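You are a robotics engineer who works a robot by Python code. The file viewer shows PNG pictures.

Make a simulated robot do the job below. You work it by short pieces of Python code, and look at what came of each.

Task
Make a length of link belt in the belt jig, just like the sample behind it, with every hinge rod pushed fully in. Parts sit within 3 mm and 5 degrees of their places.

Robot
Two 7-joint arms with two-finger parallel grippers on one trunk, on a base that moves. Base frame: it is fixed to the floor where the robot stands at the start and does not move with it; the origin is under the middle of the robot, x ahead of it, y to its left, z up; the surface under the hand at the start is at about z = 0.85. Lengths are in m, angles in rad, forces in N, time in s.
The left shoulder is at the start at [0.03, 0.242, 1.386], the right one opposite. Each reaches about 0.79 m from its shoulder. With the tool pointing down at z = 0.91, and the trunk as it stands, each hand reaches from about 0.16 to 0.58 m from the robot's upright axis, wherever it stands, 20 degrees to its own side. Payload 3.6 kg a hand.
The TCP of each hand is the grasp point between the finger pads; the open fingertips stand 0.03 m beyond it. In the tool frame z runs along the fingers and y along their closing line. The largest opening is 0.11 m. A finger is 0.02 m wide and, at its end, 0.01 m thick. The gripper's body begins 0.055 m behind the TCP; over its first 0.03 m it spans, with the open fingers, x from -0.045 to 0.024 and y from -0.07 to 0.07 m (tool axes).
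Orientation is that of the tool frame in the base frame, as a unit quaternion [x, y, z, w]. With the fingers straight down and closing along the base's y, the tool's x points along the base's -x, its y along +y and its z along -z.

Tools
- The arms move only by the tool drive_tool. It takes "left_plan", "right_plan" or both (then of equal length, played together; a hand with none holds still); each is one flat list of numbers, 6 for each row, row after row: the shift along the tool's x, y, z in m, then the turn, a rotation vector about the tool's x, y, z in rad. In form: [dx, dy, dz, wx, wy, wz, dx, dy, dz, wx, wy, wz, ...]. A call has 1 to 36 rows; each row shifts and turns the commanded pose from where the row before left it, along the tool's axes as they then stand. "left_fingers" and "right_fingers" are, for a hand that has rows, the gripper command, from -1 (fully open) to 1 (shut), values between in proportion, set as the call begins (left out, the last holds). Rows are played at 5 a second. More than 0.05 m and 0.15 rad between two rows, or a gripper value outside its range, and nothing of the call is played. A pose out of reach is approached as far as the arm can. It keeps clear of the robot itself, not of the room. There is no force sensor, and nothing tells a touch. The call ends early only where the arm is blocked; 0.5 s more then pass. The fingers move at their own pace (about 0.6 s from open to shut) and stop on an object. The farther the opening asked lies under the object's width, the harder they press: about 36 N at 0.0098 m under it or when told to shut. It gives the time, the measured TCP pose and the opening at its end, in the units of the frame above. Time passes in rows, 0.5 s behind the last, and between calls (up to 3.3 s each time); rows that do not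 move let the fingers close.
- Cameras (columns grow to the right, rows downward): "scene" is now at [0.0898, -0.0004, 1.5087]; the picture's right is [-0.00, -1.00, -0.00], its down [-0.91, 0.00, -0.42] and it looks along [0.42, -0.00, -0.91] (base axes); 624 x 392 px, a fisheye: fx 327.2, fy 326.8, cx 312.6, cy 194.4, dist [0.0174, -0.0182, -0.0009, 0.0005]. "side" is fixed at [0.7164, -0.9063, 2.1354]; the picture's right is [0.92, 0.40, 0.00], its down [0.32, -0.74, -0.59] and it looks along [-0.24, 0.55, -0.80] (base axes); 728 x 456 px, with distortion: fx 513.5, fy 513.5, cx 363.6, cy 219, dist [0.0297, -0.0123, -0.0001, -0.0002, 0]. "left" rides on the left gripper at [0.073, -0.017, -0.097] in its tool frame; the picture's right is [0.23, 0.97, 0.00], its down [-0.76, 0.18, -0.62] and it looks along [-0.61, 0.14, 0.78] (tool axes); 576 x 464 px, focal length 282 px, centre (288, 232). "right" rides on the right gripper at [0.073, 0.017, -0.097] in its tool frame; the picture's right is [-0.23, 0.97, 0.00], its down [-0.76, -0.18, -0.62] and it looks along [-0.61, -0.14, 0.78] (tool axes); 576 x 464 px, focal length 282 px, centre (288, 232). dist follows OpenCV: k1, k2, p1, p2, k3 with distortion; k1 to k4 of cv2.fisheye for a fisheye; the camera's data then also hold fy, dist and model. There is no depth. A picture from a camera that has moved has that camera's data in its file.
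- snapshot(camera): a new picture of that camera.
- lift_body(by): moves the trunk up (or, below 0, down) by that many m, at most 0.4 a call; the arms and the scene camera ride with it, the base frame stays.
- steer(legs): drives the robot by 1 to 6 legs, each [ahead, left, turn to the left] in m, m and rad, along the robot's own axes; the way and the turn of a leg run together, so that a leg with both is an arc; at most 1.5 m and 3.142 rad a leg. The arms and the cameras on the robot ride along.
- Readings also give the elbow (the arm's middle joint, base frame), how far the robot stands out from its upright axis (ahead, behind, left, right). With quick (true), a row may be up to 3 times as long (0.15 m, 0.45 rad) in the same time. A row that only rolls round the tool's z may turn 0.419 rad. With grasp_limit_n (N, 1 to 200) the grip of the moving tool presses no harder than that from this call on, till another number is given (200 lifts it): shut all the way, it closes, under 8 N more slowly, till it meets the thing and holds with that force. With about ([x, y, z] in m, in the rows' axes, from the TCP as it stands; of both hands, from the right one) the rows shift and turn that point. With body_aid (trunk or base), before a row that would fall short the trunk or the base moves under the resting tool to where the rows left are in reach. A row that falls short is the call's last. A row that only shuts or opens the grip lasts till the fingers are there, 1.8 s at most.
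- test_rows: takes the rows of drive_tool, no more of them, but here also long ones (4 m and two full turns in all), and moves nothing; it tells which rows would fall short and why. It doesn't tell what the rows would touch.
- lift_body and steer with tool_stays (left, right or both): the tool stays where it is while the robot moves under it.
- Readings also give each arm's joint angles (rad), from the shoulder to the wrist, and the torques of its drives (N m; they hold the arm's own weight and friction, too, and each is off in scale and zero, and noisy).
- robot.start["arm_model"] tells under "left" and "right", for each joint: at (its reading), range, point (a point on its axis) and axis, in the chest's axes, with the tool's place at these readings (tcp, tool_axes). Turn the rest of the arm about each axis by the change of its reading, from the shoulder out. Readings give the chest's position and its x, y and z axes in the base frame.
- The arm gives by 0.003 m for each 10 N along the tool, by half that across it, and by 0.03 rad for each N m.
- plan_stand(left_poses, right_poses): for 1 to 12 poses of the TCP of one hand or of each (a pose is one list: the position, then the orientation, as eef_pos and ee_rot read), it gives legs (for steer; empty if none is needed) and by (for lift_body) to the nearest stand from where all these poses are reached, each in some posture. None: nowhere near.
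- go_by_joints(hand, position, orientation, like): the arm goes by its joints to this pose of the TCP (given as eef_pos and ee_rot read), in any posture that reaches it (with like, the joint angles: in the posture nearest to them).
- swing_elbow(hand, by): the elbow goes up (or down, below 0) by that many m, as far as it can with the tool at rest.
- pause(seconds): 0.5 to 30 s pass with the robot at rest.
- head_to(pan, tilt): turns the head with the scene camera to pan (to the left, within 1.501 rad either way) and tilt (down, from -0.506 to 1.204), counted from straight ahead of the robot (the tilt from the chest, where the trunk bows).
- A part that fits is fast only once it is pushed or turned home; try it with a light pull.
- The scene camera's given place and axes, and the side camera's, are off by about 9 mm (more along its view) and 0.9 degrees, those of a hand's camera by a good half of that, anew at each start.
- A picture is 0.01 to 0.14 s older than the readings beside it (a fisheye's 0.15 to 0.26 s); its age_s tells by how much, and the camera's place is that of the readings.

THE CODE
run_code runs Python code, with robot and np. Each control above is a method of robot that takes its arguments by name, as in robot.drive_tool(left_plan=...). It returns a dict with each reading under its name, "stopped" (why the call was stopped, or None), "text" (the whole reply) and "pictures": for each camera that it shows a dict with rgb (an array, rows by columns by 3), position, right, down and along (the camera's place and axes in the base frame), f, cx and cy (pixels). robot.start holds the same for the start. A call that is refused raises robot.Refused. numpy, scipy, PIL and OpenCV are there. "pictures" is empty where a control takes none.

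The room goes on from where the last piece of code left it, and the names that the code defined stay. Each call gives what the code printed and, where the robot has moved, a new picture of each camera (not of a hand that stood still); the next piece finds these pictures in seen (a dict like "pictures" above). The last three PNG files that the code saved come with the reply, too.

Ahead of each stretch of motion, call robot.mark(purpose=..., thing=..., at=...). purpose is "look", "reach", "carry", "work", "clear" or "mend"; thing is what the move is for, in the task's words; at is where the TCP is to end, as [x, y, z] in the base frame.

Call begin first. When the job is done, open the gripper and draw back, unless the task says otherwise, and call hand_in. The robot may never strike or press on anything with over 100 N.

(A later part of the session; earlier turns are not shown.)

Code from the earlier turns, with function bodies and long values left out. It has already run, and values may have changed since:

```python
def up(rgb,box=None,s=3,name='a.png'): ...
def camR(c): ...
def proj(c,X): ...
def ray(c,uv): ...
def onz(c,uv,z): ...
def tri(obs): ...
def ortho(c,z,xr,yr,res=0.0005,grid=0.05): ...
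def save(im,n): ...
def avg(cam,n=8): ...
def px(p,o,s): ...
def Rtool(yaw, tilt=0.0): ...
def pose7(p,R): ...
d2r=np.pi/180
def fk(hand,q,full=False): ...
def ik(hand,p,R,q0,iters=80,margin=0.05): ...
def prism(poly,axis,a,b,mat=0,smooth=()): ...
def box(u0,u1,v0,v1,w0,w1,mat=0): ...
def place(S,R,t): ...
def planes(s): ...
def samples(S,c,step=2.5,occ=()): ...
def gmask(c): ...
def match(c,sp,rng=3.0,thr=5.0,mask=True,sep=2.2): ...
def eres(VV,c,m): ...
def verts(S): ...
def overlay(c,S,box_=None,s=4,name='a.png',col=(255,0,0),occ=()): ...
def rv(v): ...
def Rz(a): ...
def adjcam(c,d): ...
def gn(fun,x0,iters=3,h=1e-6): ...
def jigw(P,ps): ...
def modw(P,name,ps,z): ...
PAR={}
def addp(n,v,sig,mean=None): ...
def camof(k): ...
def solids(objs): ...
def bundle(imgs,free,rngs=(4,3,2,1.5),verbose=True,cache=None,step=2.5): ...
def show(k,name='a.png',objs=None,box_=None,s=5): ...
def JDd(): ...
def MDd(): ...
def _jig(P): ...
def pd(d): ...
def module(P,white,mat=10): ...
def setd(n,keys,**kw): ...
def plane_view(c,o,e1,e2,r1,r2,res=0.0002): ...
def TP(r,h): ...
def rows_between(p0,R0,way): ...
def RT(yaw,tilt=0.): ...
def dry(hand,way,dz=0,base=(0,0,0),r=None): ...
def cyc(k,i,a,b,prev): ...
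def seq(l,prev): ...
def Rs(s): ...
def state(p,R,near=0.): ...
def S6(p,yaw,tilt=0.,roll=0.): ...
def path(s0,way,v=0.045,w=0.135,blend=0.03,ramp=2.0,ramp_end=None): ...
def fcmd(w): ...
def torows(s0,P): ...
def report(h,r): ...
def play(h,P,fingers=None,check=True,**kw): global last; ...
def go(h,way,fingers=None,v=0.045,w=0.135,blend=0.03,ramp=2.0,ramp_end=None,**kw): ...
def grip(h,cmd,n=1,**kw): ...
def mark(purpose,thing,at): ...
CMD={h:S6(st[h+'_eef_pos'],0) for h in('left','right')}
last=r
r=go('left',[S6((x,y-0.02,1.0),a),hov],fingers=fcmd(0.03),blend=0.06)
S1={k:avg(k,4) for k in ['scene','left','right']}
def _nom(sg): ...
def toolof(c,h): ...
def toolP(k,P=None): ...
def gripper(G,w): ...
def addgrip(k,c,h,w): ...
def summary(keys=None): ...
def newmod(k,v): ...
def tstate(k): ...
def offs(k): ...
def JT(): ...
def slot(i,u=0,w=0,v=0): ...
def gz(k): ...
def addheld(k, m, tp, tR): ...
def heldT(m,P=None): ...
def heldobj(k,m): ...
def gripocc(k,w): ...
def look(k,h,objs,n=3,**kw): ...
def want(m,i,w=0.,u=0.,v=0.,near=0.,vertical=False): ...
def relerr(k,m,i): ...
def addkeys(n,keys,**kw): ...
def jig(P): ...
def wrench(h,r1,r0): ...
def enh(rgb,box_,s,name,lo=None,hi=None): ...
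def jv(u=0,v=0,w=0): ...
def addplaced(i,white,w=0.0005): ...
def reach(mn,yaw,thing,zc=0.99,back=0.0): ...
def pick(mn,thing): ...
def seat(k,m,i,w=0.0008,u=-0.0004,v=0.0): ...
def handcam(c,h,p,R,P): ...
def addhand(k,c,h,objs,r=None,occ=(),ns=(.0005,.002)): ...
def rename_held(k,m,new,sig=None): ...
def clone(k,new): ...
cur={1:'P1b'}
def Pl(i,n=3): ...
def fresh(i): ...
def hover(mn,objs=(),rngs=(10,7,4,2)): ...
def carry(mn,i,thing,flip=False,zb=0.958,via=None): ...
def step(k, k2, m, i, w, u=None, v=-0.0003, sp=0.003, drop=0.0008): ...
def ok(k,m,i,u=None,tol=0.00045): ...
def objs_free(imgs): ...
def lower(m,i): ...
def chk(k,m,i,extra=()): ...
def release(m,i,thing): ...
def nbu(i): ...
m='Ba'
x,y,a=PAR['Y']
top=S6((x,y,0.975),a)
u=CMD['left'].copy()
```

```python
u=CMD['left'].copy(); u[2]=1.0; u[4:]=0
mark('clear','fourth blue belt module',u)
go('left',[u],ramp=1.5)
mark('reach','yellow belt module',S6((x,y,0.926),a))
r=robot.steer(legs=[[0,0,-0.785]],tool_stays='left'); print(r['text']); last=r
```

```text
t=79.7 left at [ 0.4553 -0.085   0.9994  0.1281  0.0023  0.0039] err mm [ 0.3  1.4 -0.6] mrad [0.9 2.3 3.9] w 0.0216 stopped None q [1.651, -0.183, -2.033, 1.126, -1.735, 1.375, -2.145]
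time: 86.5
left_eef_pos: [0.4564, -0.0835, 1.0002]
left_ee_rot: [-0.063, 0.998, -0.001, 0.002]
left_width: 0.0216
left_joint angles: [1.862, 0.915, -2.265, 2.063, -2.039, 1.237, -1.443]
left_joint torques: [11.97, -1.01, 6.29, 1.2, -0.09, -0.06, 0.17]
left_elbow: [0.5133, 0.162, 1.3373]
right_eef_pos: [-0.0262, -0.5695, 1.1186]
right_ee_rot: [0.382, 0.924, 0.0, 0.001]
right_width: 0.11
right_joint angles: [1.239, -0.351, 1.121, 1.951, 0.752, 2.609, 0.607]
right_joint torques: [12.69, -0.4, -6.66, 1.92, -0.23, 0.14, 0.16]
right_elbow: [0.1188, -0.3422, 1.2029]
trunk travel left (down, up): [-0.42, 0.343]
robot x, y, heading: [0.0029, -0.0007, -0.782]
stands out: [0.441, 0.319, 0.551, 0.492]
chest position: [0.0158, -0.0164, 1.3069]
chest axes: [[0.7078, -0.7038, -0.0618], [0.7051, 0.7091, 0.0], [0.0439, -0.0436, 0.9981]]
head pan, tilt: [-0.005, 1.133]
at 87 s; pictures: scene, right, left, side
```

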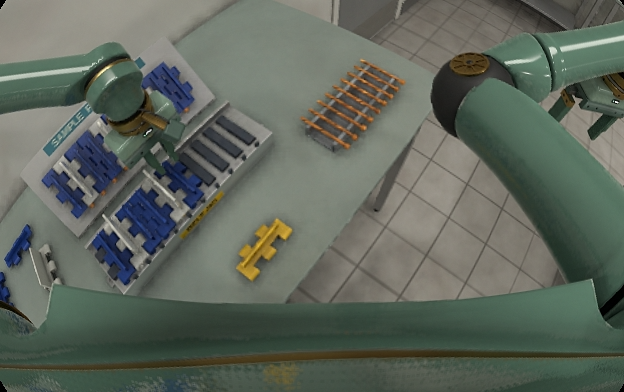

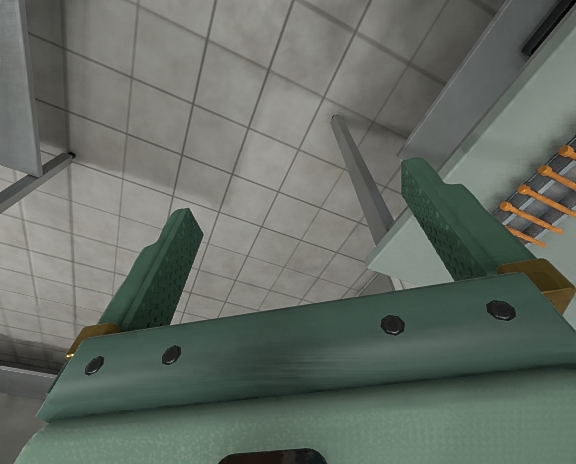

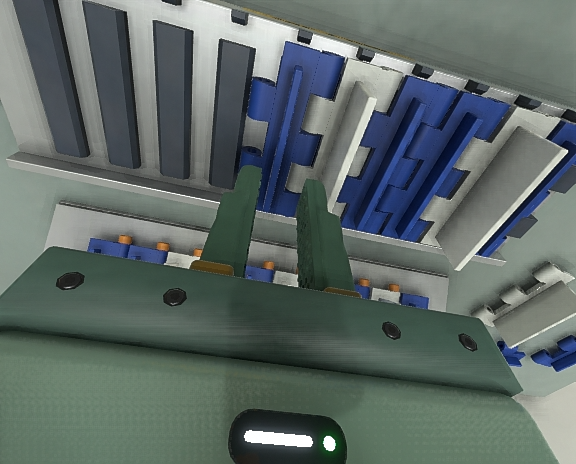

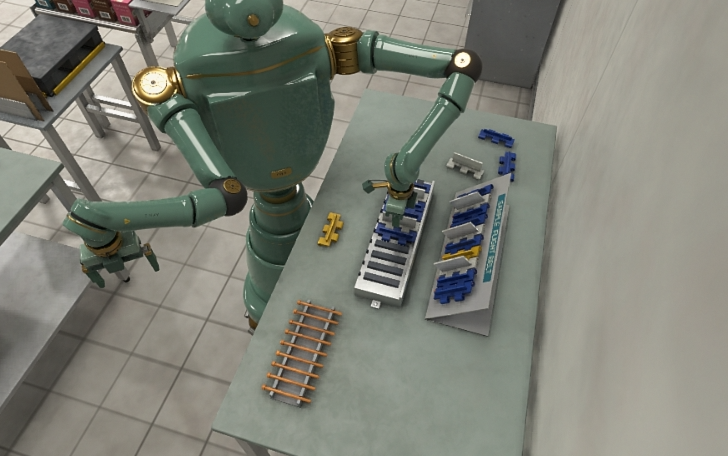

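```python
look('t1','left',['jig']+[cur.get(j,'P%d'%j) for j in range(1,7)],ns=(.003,.005)); bundle(['t1'],['n_t1'],(6,4,2,1.5)); print(PAR['n_t1']*1000,offs('t1')*1000)
x,y,a=PAR['Y']; hv=S6((x,y,PAR['tz'][0]+gz('Y')+0.03),a); b=hv.copy(); b[2]=0.975
go('left',[b,hv],blend=0.04); hover('Y')
```

```text
{'t1': (4691, 0.17)}
[-1.6199 -1.0783 -0.6911 -0.5446 -0.4554  0.39  ] [ 1.2951  1.4952 -0.2099 -0.1488  2.3673 -4.2472]
t=89.9 left at [ 0.2638 -0.1173  0.9258  1.7209 -0.0028  0.0002] err mm [-0.8  2.2 -0.4] mrad [-5.4 -2.8  0.2] w 0.0216 stopped None q [1.295, 0.536, -1.957, 2.194, -2.615, 1.573, 0.689]
{'h_Y': (523, 0.24)}
moved mm [-2.5365  0.6886  1.2749] offs [-1.9221  3.0556  0.0207 -5.1238  0.2732 -1.4937]
at 90 s; pictures: scene, left, side, a.png
```

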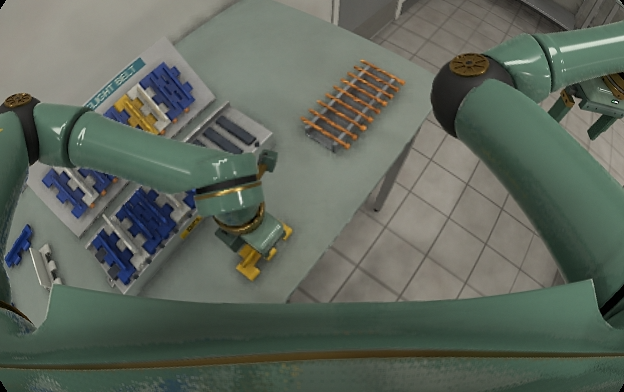

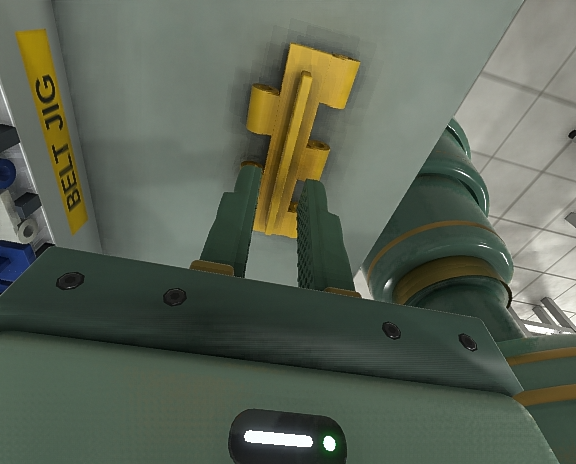

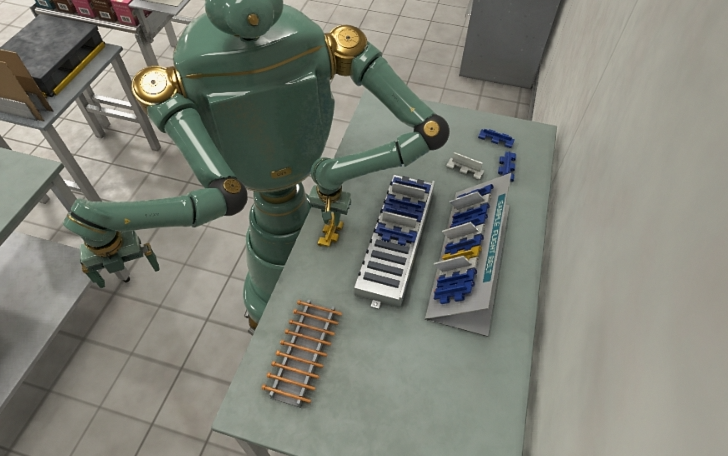

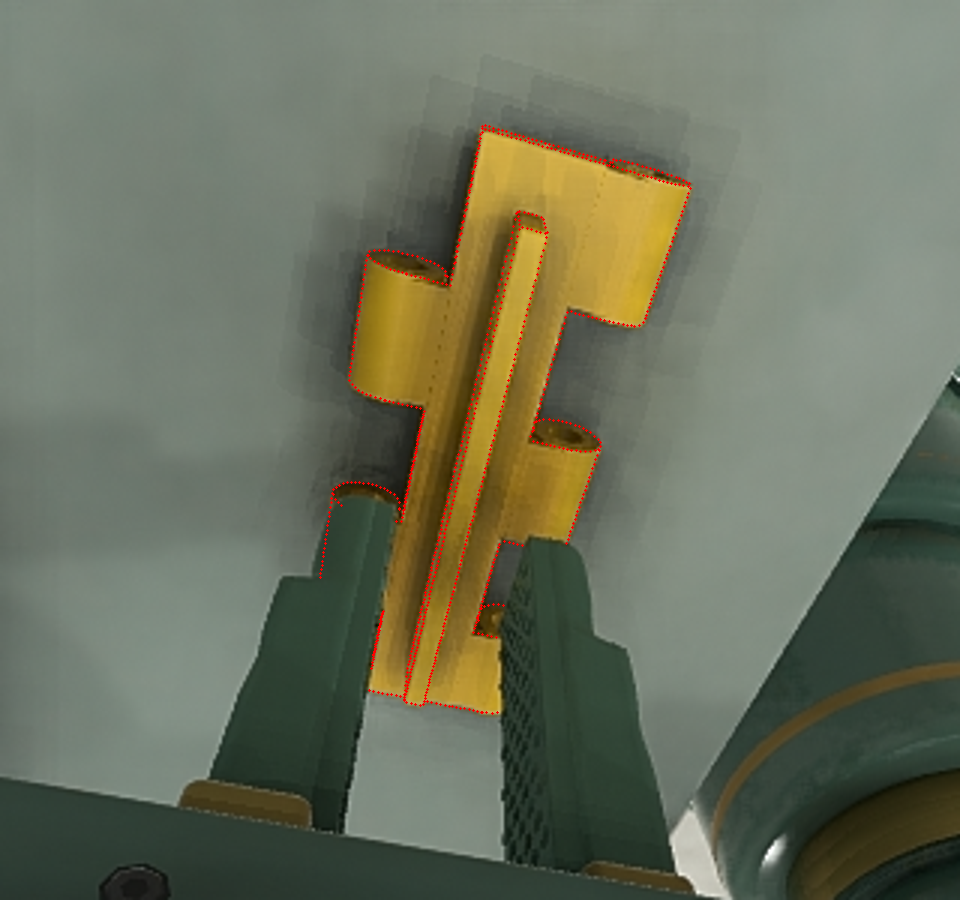

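```python
m='Y'; pick(m,'yellow belt module'); carry(m,7,'yellow belt module',flip=False,zb=0.945)
```

```text
t=90.9 left at [ 0.2641 -0.1182  0.8961  1.7293 -0.      0.    ] err mm [ 0.5  3.1 -0.1] mrad [ 1.8 -0.   0. ] w 0.0216 stopped None q [1.232, 0.518, -1.974, 2.112, -2.649, 1.52, 0.688]
t=92.0 left at [ 0.2638 -0.1181  0.8966  1.7293 -0.      0.    ] err mm [0.2 3.2 0.4] mrad [ 1.8 -0.   0. ] w 0.0039 stopped None q [1.232, 0.518, -1.974, 2.114, -2.649, 1.522, 0.689]
t=95.8 left at [ 0.4612 -0.1251  0.9598  0.1341  0.0016 -0.0061] err mm [-0.1  0.6 -1.4] mrad [ 1.8  1.6 -6.1] w 0.0039 stopped None q [1.707, 0.782, -2.182, 1.881, -2.033, 1.196, -1.431]
{'p7': (3821, 0.19)}
held [-0.7 -0.2 47.7  0.3 -1.  -2.7] res 386 0.21 offs [ 0.4  0.5 -0.4  4.  -0.3 -4.9] 
rel [ 0.6 -0.5 19.8 -5.2 -0.8  6.8] nb [array([ 0.5,  0.3, -0.3, -3.5,  1.1, -1.1])]
at 96 s; pictures: scene, left, side, a.png
```

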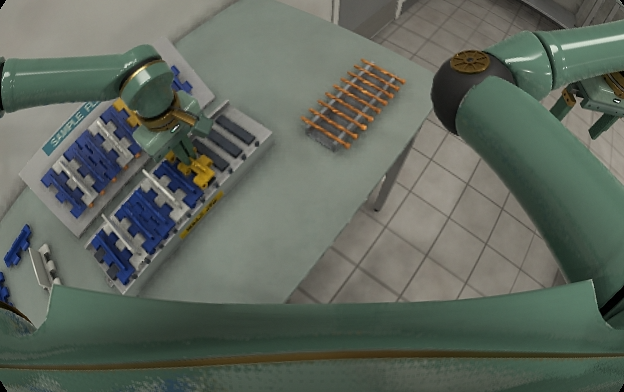

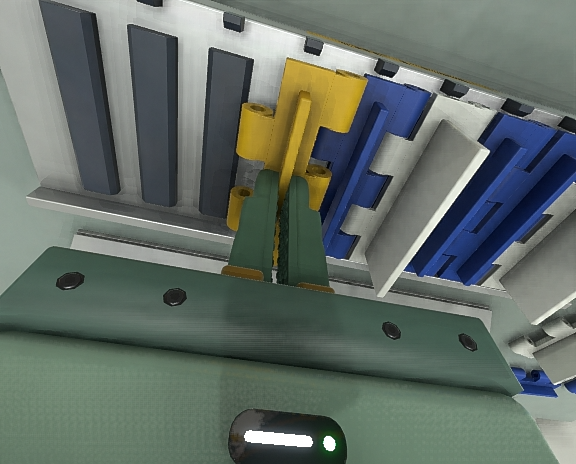

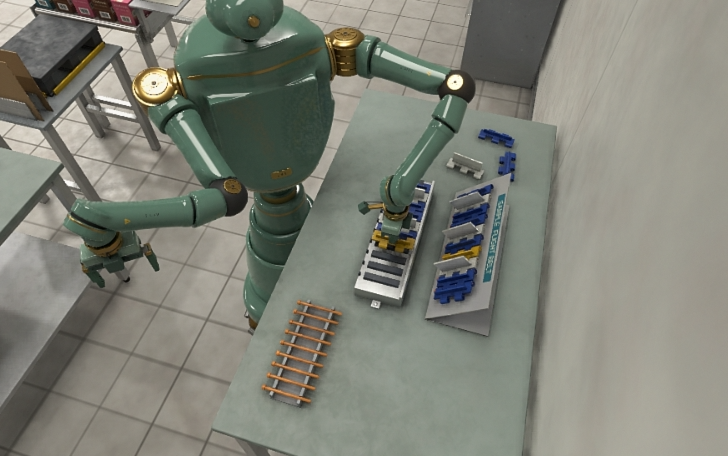

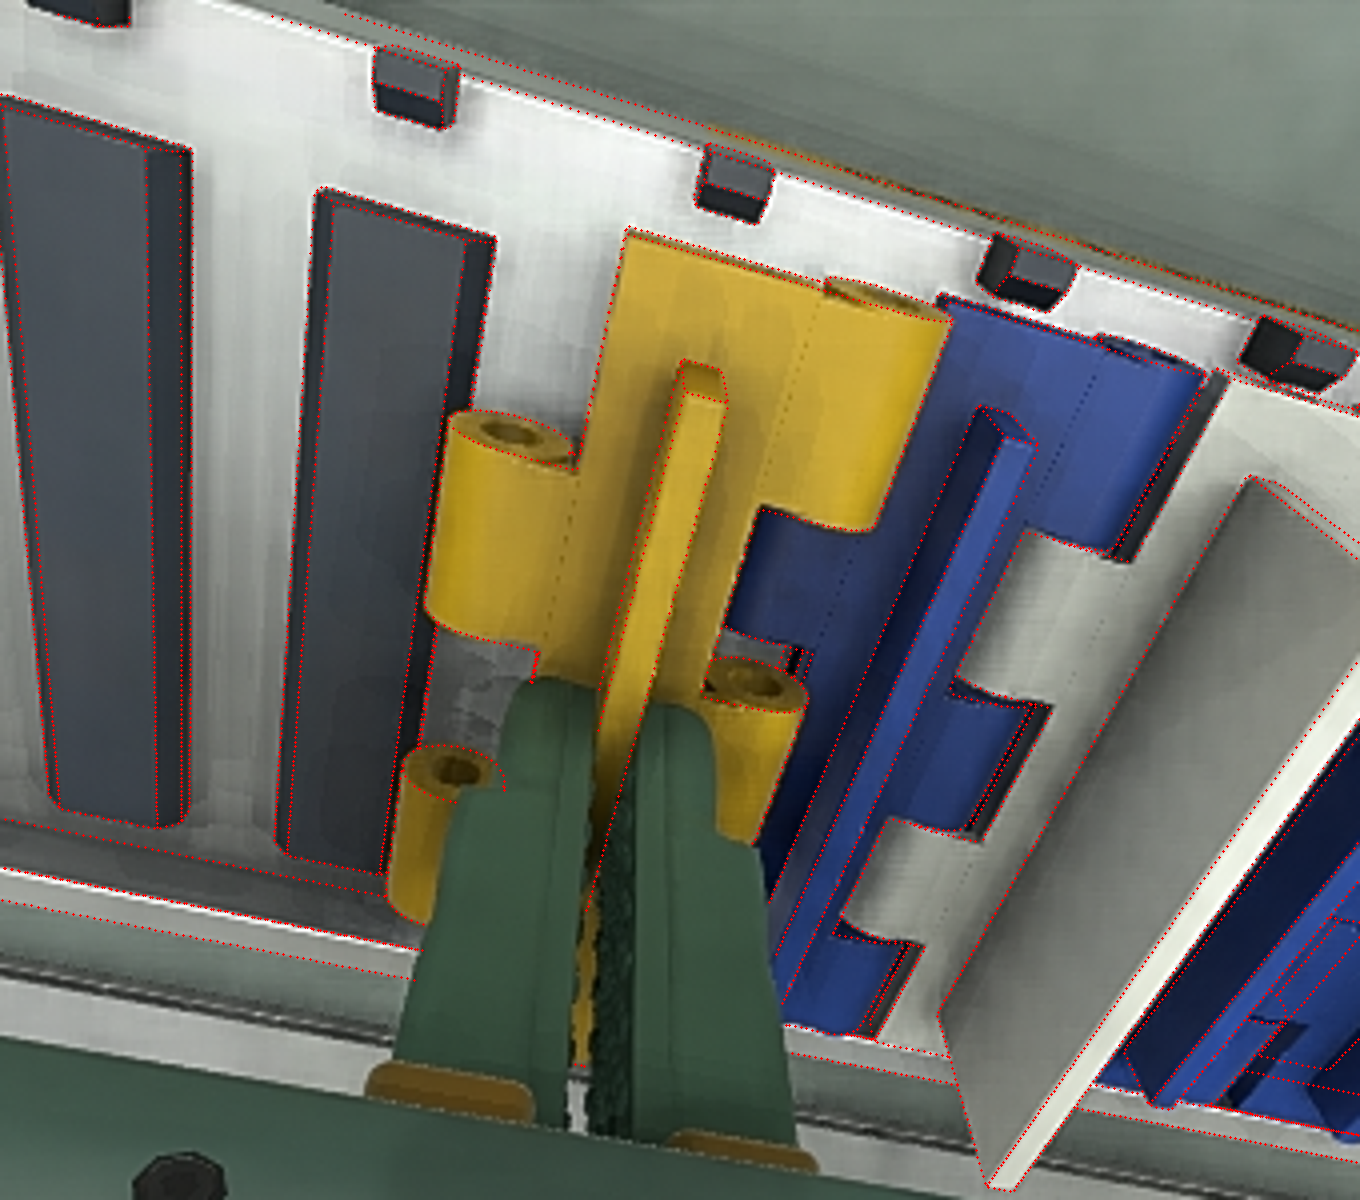

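```python
def nbu(i):
    nb=PAR[cur.get(i-1,'P%d'%(i-1))][0]; return float(max(-0.0007,(nb-0.0009+min(nb+0.0009,0.0007))/2))
lower(m,7); release(m,7,'yellow belt module')
```

```text
corr [-0.5 -0.  -2.6 -4.7  0.   3.7]
t=96.7 left at [ 0.4608 -0.123   0.9571  0.1241 -0.0022 -0.0039] err mm [ 0.   2.7 -1.5] mrad [-3.5 -2.2 -7.5] w 0.0039 stopped None q [1.702, 0.782, -2.183, 1.878, -2.037, 1.19, -1.436]
{'p7b': (3835, 0.18)}
held [-0.7 -0.2 47.7  0.3 -1.  -2.8] res 374 0.2 offs [ 0.7  1.3 -0.8  0.1 -0.8 -8.4] 
rel [ 0.6  0.3 16.8 -5.  -0.2 -1.9] nb [array([ 0.5,  0.4, -0.3, -3.5,  1.2, -1.2])]
force [0.7 0.  0.6]
corr [-0.3 -0.8 -0.1  0.   0.   3.5]
t=97.2 left at [ 0.461  -0.1257  0.9565  0.1241  0.0061  0.0016] err mm [ 0.6  0.8 -2. ] mrad [-3.5  6.1 -5.6] w 0.0039 stopped None q [1.702, 0.771, -2.185, 1.874, -2.04, 1.197, -1.431]
{'p7c': (3830, 0.17)}
held [-0.7 -0.2 47.7  0.4 -1.1 -2.8] res 383 0.21 offs [ 0.6  0.5 -1.3 -0.4  6.4 -5.9] 
rel [ 0.2 -0.9 16.2  0.8 -7.5 -2.3] nb [array([ 0.5,  0.5, -0.7, -3.5,  1.4, -0.6])]
force [-0.   0.1  0.9]
corr [  0.1   0.7 -16.1   0.   -5.2   0. ]
t=98.9 left at [ 0.4606 -0.1234  0.9417  0.1281 -0.0079  0.0025] err mm [ 0.1  2.5 -0.7] mrad [ 0.5 -2.6 -4.7] w 0.0039 stopped None q [1.662, 0.766, -2.183, 1.843, -2.037, 1.168, -1.44]
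{'q7': (3996, 0.19)}
held [-0.7 -0.2 47.7  0.5 -1.2 -2.9] res 376 0.23 offs [ 1.   1.4  0.1  0.3 -2.4 -5.3] 
rel [ 0.3  0.6  1.5  1.4  6.5 -1.6] nb [array([ 0.5,  0.5, -0.8, -3.5,  1.8, -2.7])]
force [-1.3 -0.2  1. ]
t=99.5 left at [ 0.4633 -0.1246  0.9421  0.1281 -0.0079  0.0025] err mm [ 2.8  1.3 -0.3] mrad [ 0.5 -2.6 -4.7] w 0.0219 stopped None q [1.663, 0.768, -2.183, 1.841, -2.033, 1.168, -1.445]
{'e7': (3925, 0.2)}
placed [ 0.4  0.2  0.1 -2.   0.8  3.3] nb [ 0.5  0.5 -0.8 -3.4  2.3 -2.7]
at 100 s; pictures: scene, left, side, a.png, b.png
```

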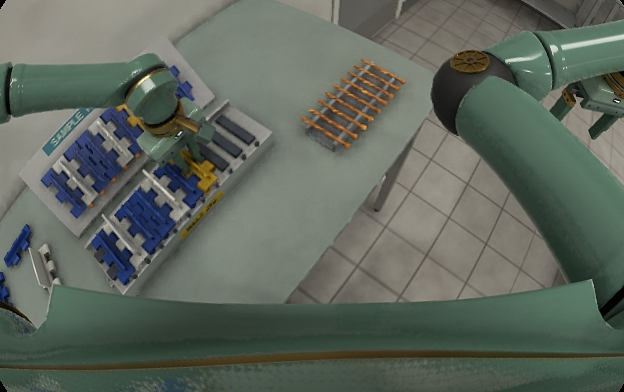

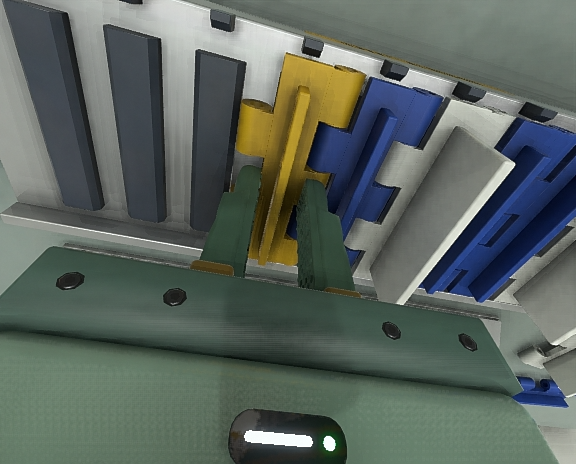

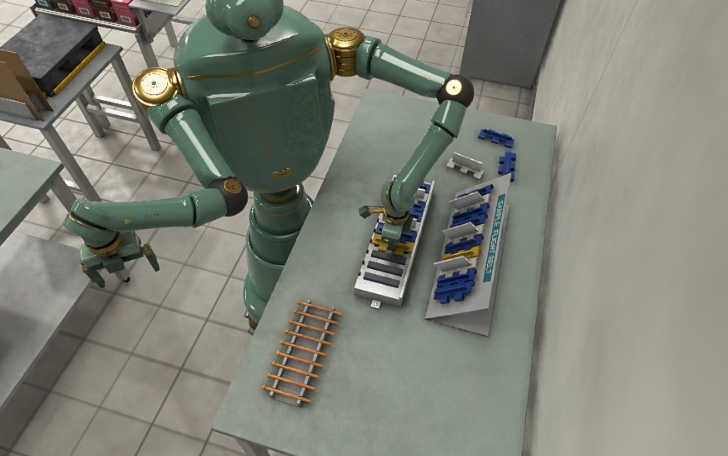

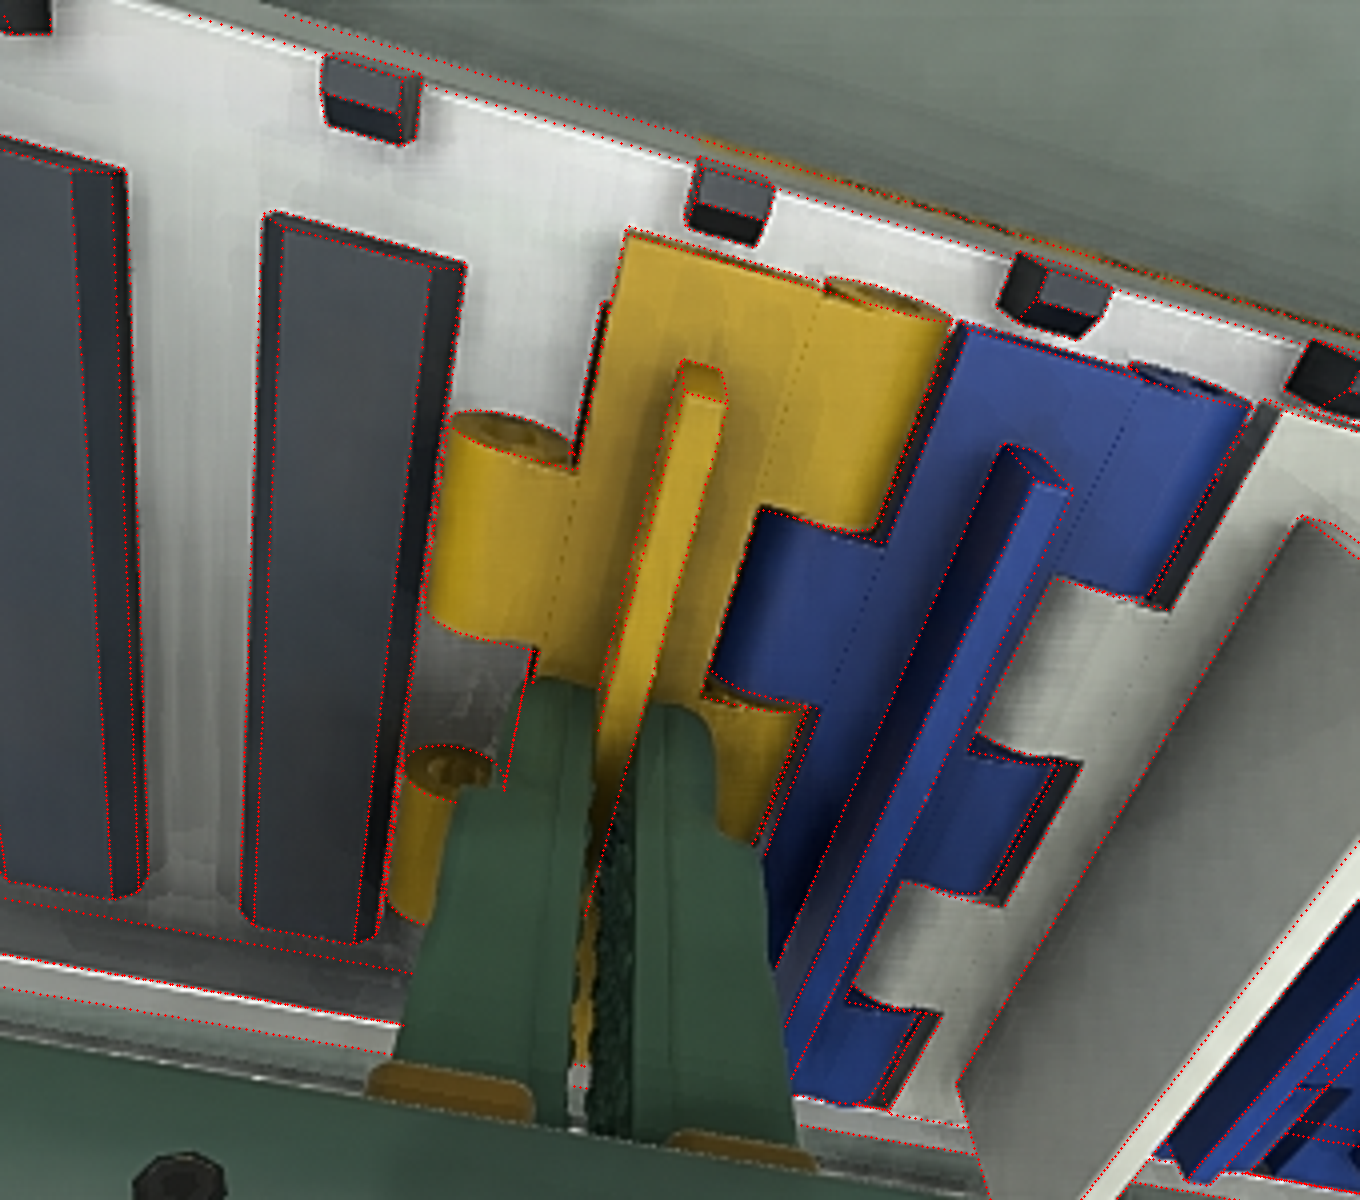

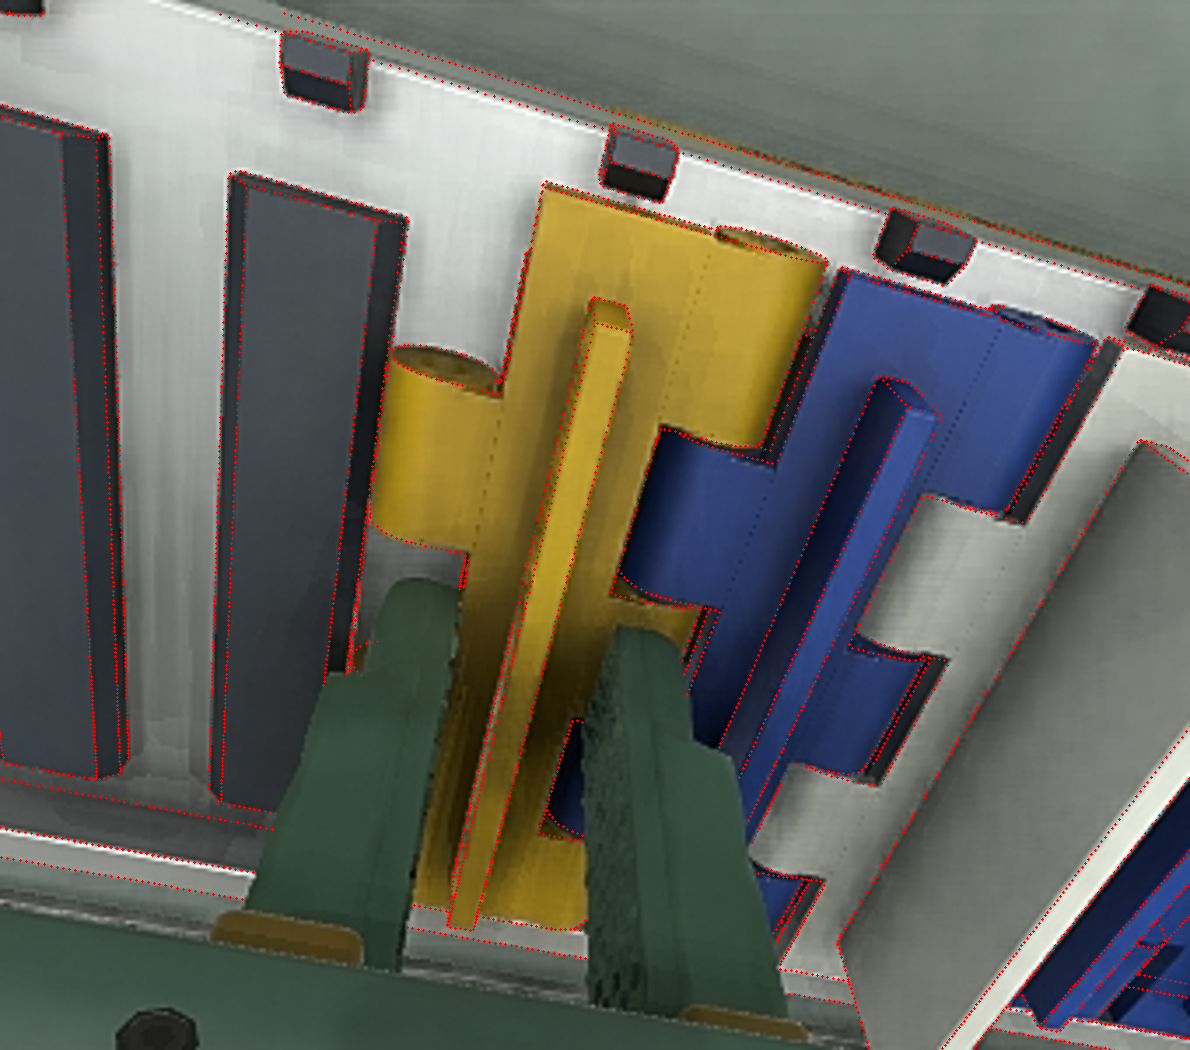

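```python
def reach2(mn,yaw,thing,zc=1.005,via=None):
    x,y,a=PAR[mn]; a=a+np.pi*np.round((yaw*d2r-a)/np.pi); hv=S6((x,y,PAR['tz'][0]+gz(mn)+(0.037 if mn[0]=='W' else 0.03)),a)
    u=CMD['left'].copy(); u[2]=zc; u[4:]=0; b=hv.copy(); b[2]=max(hv[2]+0.03,zc-0.03); way=[u]; bl=[0.015]
    if via is not None:
        l1=np.linalg.norm(np.array(via)-u[:2]); l2=np.linalg.norm(np.array(via)-b[:2]); f=l1/(l1+l2); way.append(S6((*via,zc),u[3]+(a-u[3])*f)); bl.append(0.1)
    mark('reach',thing,hv); return go('left',way+[b,hv],blend=bl+[0.03])
def viaxy(xy):
    def f(a,b):
        l1=np.linalg.norm(np.array(xy)-a[:2]); l2=np.linalg.norm(np.array(xy)-b[:2]); s=a+(b-a)*l1/(l1+l2); s[:2]=xy; s[2]=b[2]; return [s]
    return f
reach2('W3',-5,'third white belt module',via=(0.475,0.16)); hover('W3')
```

```text
t=103.3 left at [ 0.5585  0.296   0.9463 -0.076   0.0002 -0.004 ] err mm [1.  1.5 0.6] mrad [ 1.7  0.2 -4. ] w 0.0219 stopped None q [1.599, 1.93, -2.128, 1.761, -1.995, 1.161, -2.896]
{'h_W3': (502, 0.24)}
moved mm [ 1.0987  0.8609 -3.3425] offs [ 1.4513  0.8677  1.2073  0.6796  0.38   -5.3533]
at 103 s; pictures: scene, left, side, a.png
```

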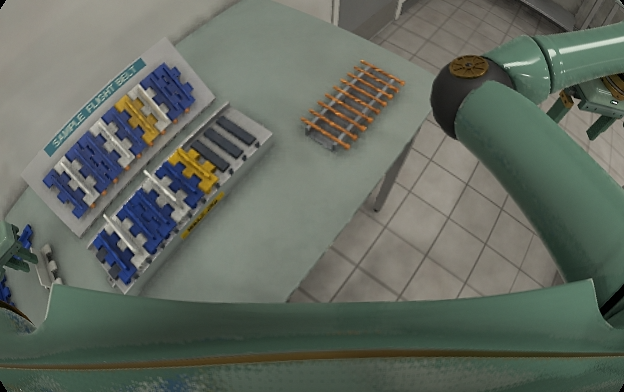

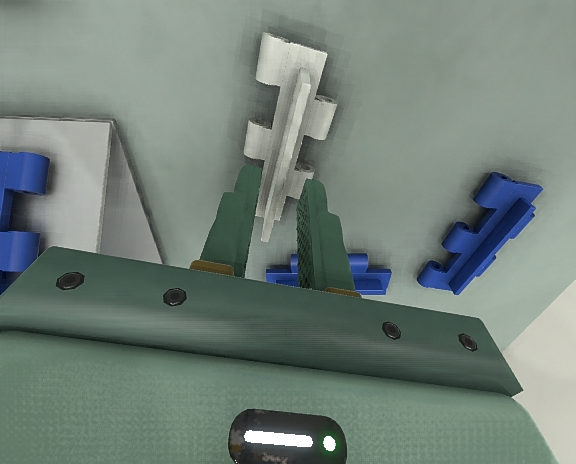

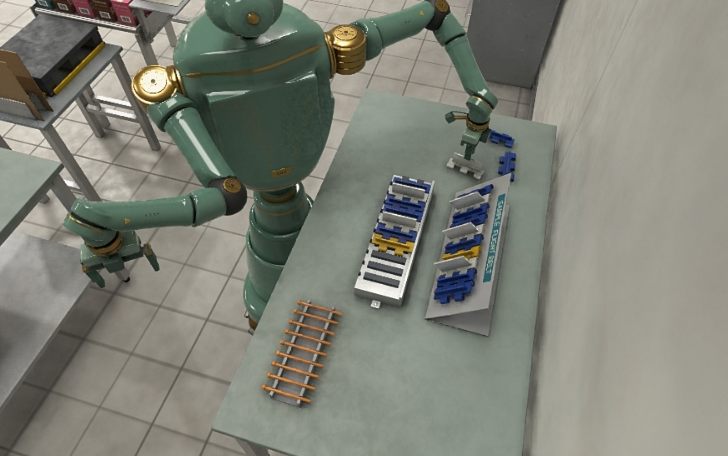

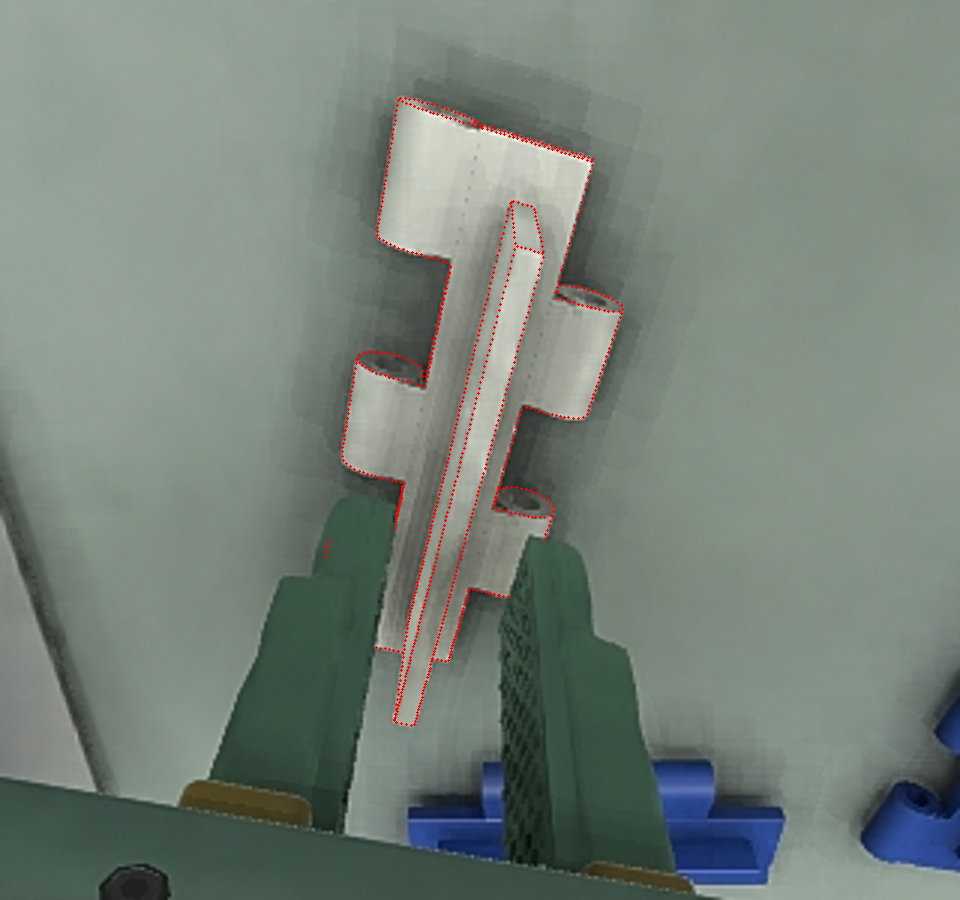

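```python
UA=-0.0003
m='W3'; pick(m,'third white belt module'); carry(m,8,'third white belt module',flip=True,zb=0.962,via=viaxy((0.475,0.17)))
```

```text
t=104.5 left at [ 0.5594  0.2951  0.9058 -0.078   0.0002 -0.004 ] err mm [ 2.   0.5 -1.9] mrad [ 3.1  0.2 -4. ] w 0.0219 stopped None q [1.443, 1.808, -2.175, 1.679, -1.852, 0.911, -2.805]
t=105.1 left at [ 0.5589  0.2966  0.9059 -0.088   0.0023 -0.0059] err mm [ 1.5  2.  -1.8] mrad [-6.9  2.3 -5.9] w 0.0043 stopped None q [1.443, 1.808, -2.175, 1.679, -1.852, 0.909, -2.813]
t=111.9 left at [ 0.4669 -0.1619  0.9726  3.2697  0.0003  0.004 ] err mm [ 0.4  1.5 -1.1] mrad [-4.2  0.3  4. ] w 0.0043 stopped None q [1.374, 0.773, -1.67, 1.768, -2.288, 1.588, 1.471]
{'p8': (3078, 0.22)}
held [ 0.4 -0.2 57.4  1.4  3.5 -2. ] res 398 0.25 offs [ 1.7 -0.2 -0.3 -5.8 -5.4  4.1] 
rel [ 2.  -0.9 22.7 -2.8 -8.8 -3.9] nb [array([ 0.4,  0.2, -0.3, -0. , -1.3,  1.9])]
at 112 s; pictures: scene, left, side, a.png
```

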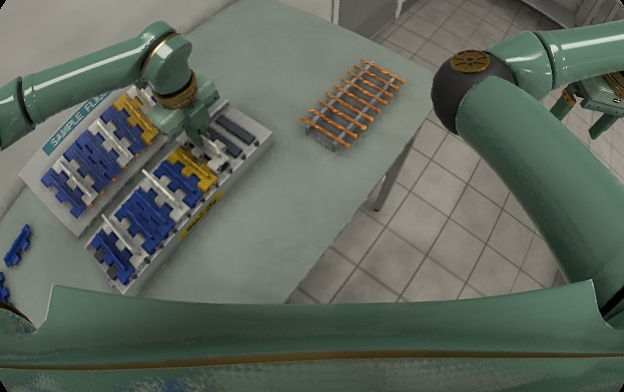

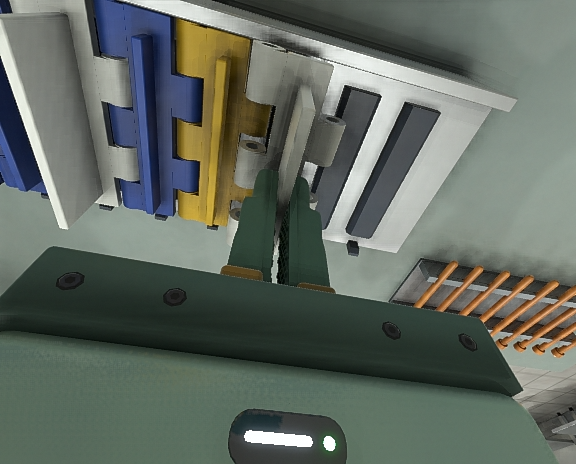

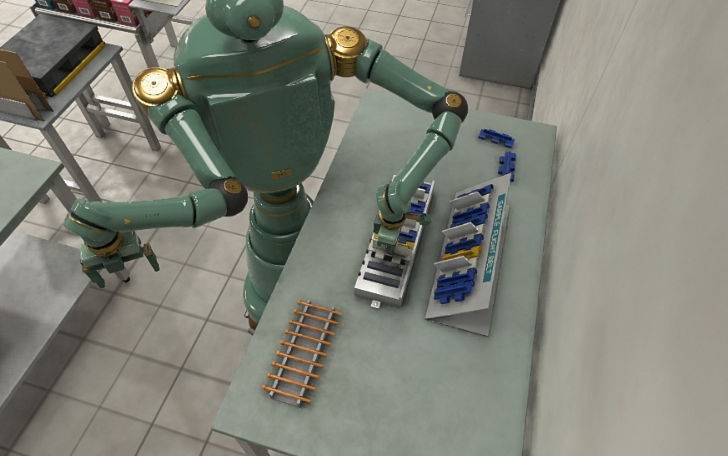

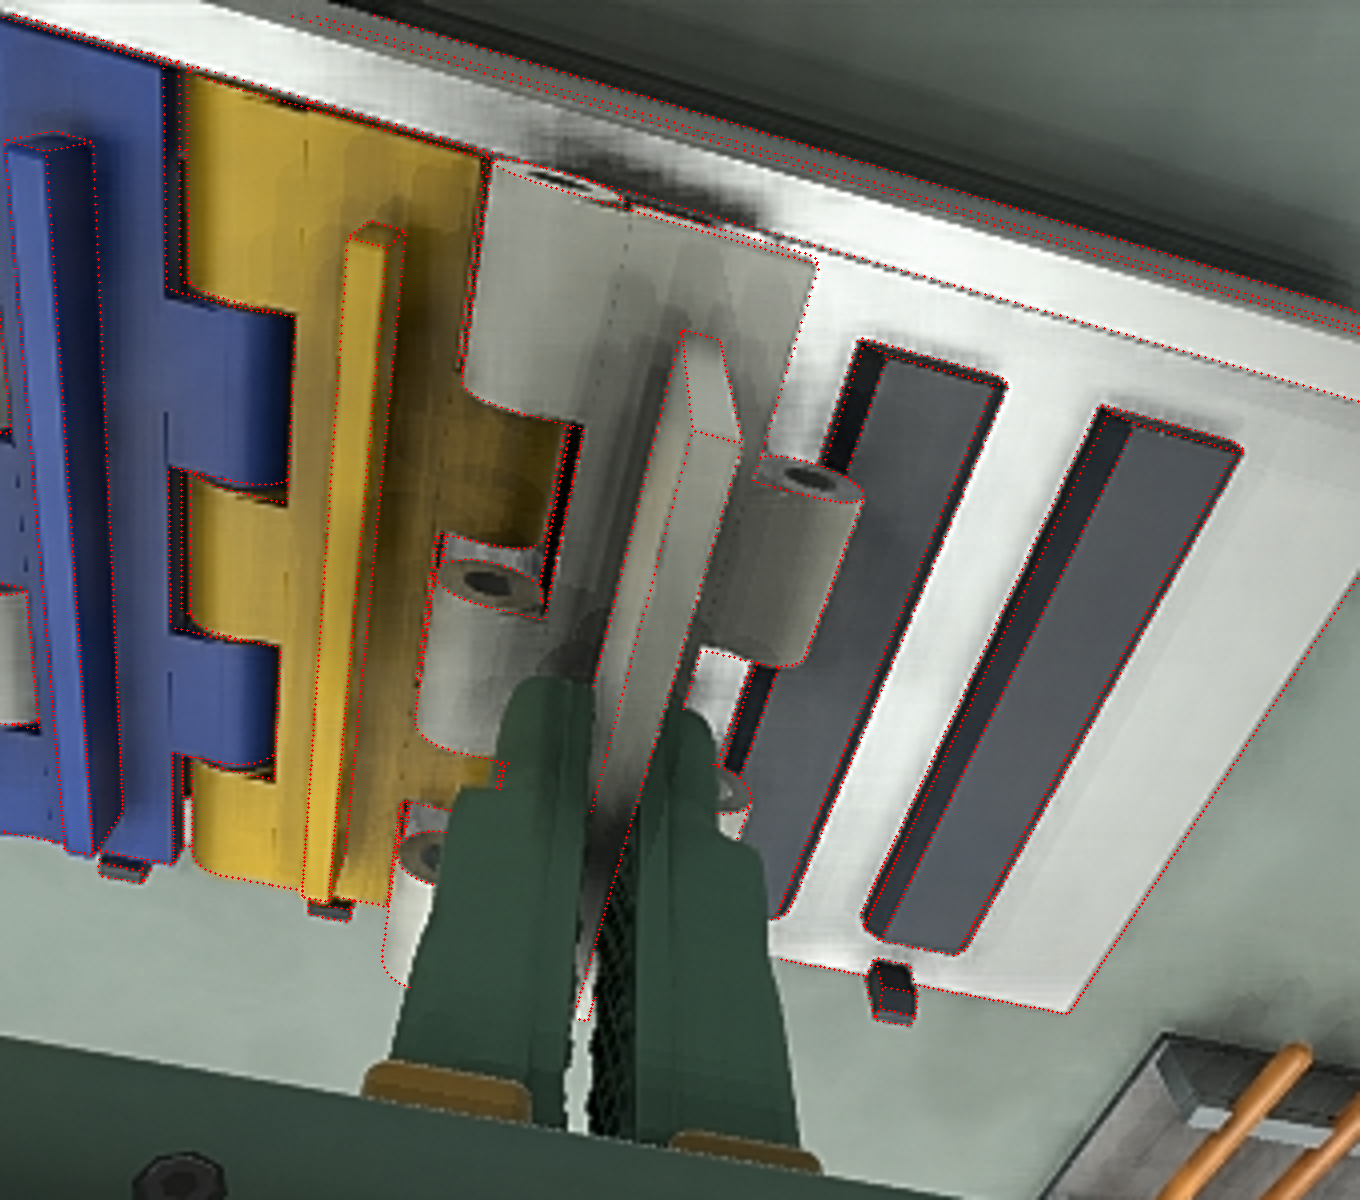

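```python
lower(m,8); release(m,8,'third white belt module')
```

```text
corr [-1.7  0.4 -5.5  0.   6.2  0. ]
t=112.9 left at [ 0.4658 -0.1617  0.9681  3.2697  0.0003  0.004 ] err mm [ 1.   1.3 -0.1] mrad [-4.2 -5.9  4. ] w 0.0043 stopped None q [1.363, 0.771, -1.672, 1.768, -2.295, 1.58, 1.48]
{'p8b': (3060, 0.23)}
held [ 0.4 -0.2 57.4  1.5  3.5 -2.1] res 392 0.24 offs [  1.4  -0.    0.4  -5.9 -11.5   3.6] 
rel [ 0.1 -0.  17.8 -2.2 -8.8 -3.7] nb [array([ 0.4,  0.1, -0.1, -0.4, -1.3,  2.3])]
force [-0.3  0.7  1.6]
corr [  0.4  -0.2 -17.7   0.    6.2   0. ]
t=114.5 left at [ 0.4654 -0.1621  0.9554  3.2776 -0.0077  0.0045] err mm [0.2 1.1 4.9] mrad [  3.7 -20.1   4.5] w 0.0044 stopped None q [1.335, 0.757, -1.676, 1.74, -2.313, 1.555, 1.494]
{'q8': (3178, 0.25)}
held [ 0.4 -0.3 57.4  1.5  3.3 -2.4] res 368 0.32 offs [  1.4  -0.4   4.8   5.2 -23.5   2.4] 
rel [  0.8  -0.5   4.5  -0.8 -14.5   7.6] nb [array([ 0.4,  0.1, -0.1,  0.1, -0.4,  2.7])]
force [ 0.9  1.5 12.7]
Traceback (most recent call last):
  File "code57", line 2, in <module>
    lower(m,8); release(m,8,'third white belt module')
    ~~~~~^^^^^
  File "code42", line 11, in lower
    e=relerr('q%d'%i,m,i); assert abs(e[0][2])<1.5 and np.abs(e[1]).max()<20
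                                  ^^^^^^^^^^^^^^^^^^^^^^^^^^^^^^^^^^^^^^^^^^
AssertionError
at 115 s; pictures: scene, left, side, a.png
```

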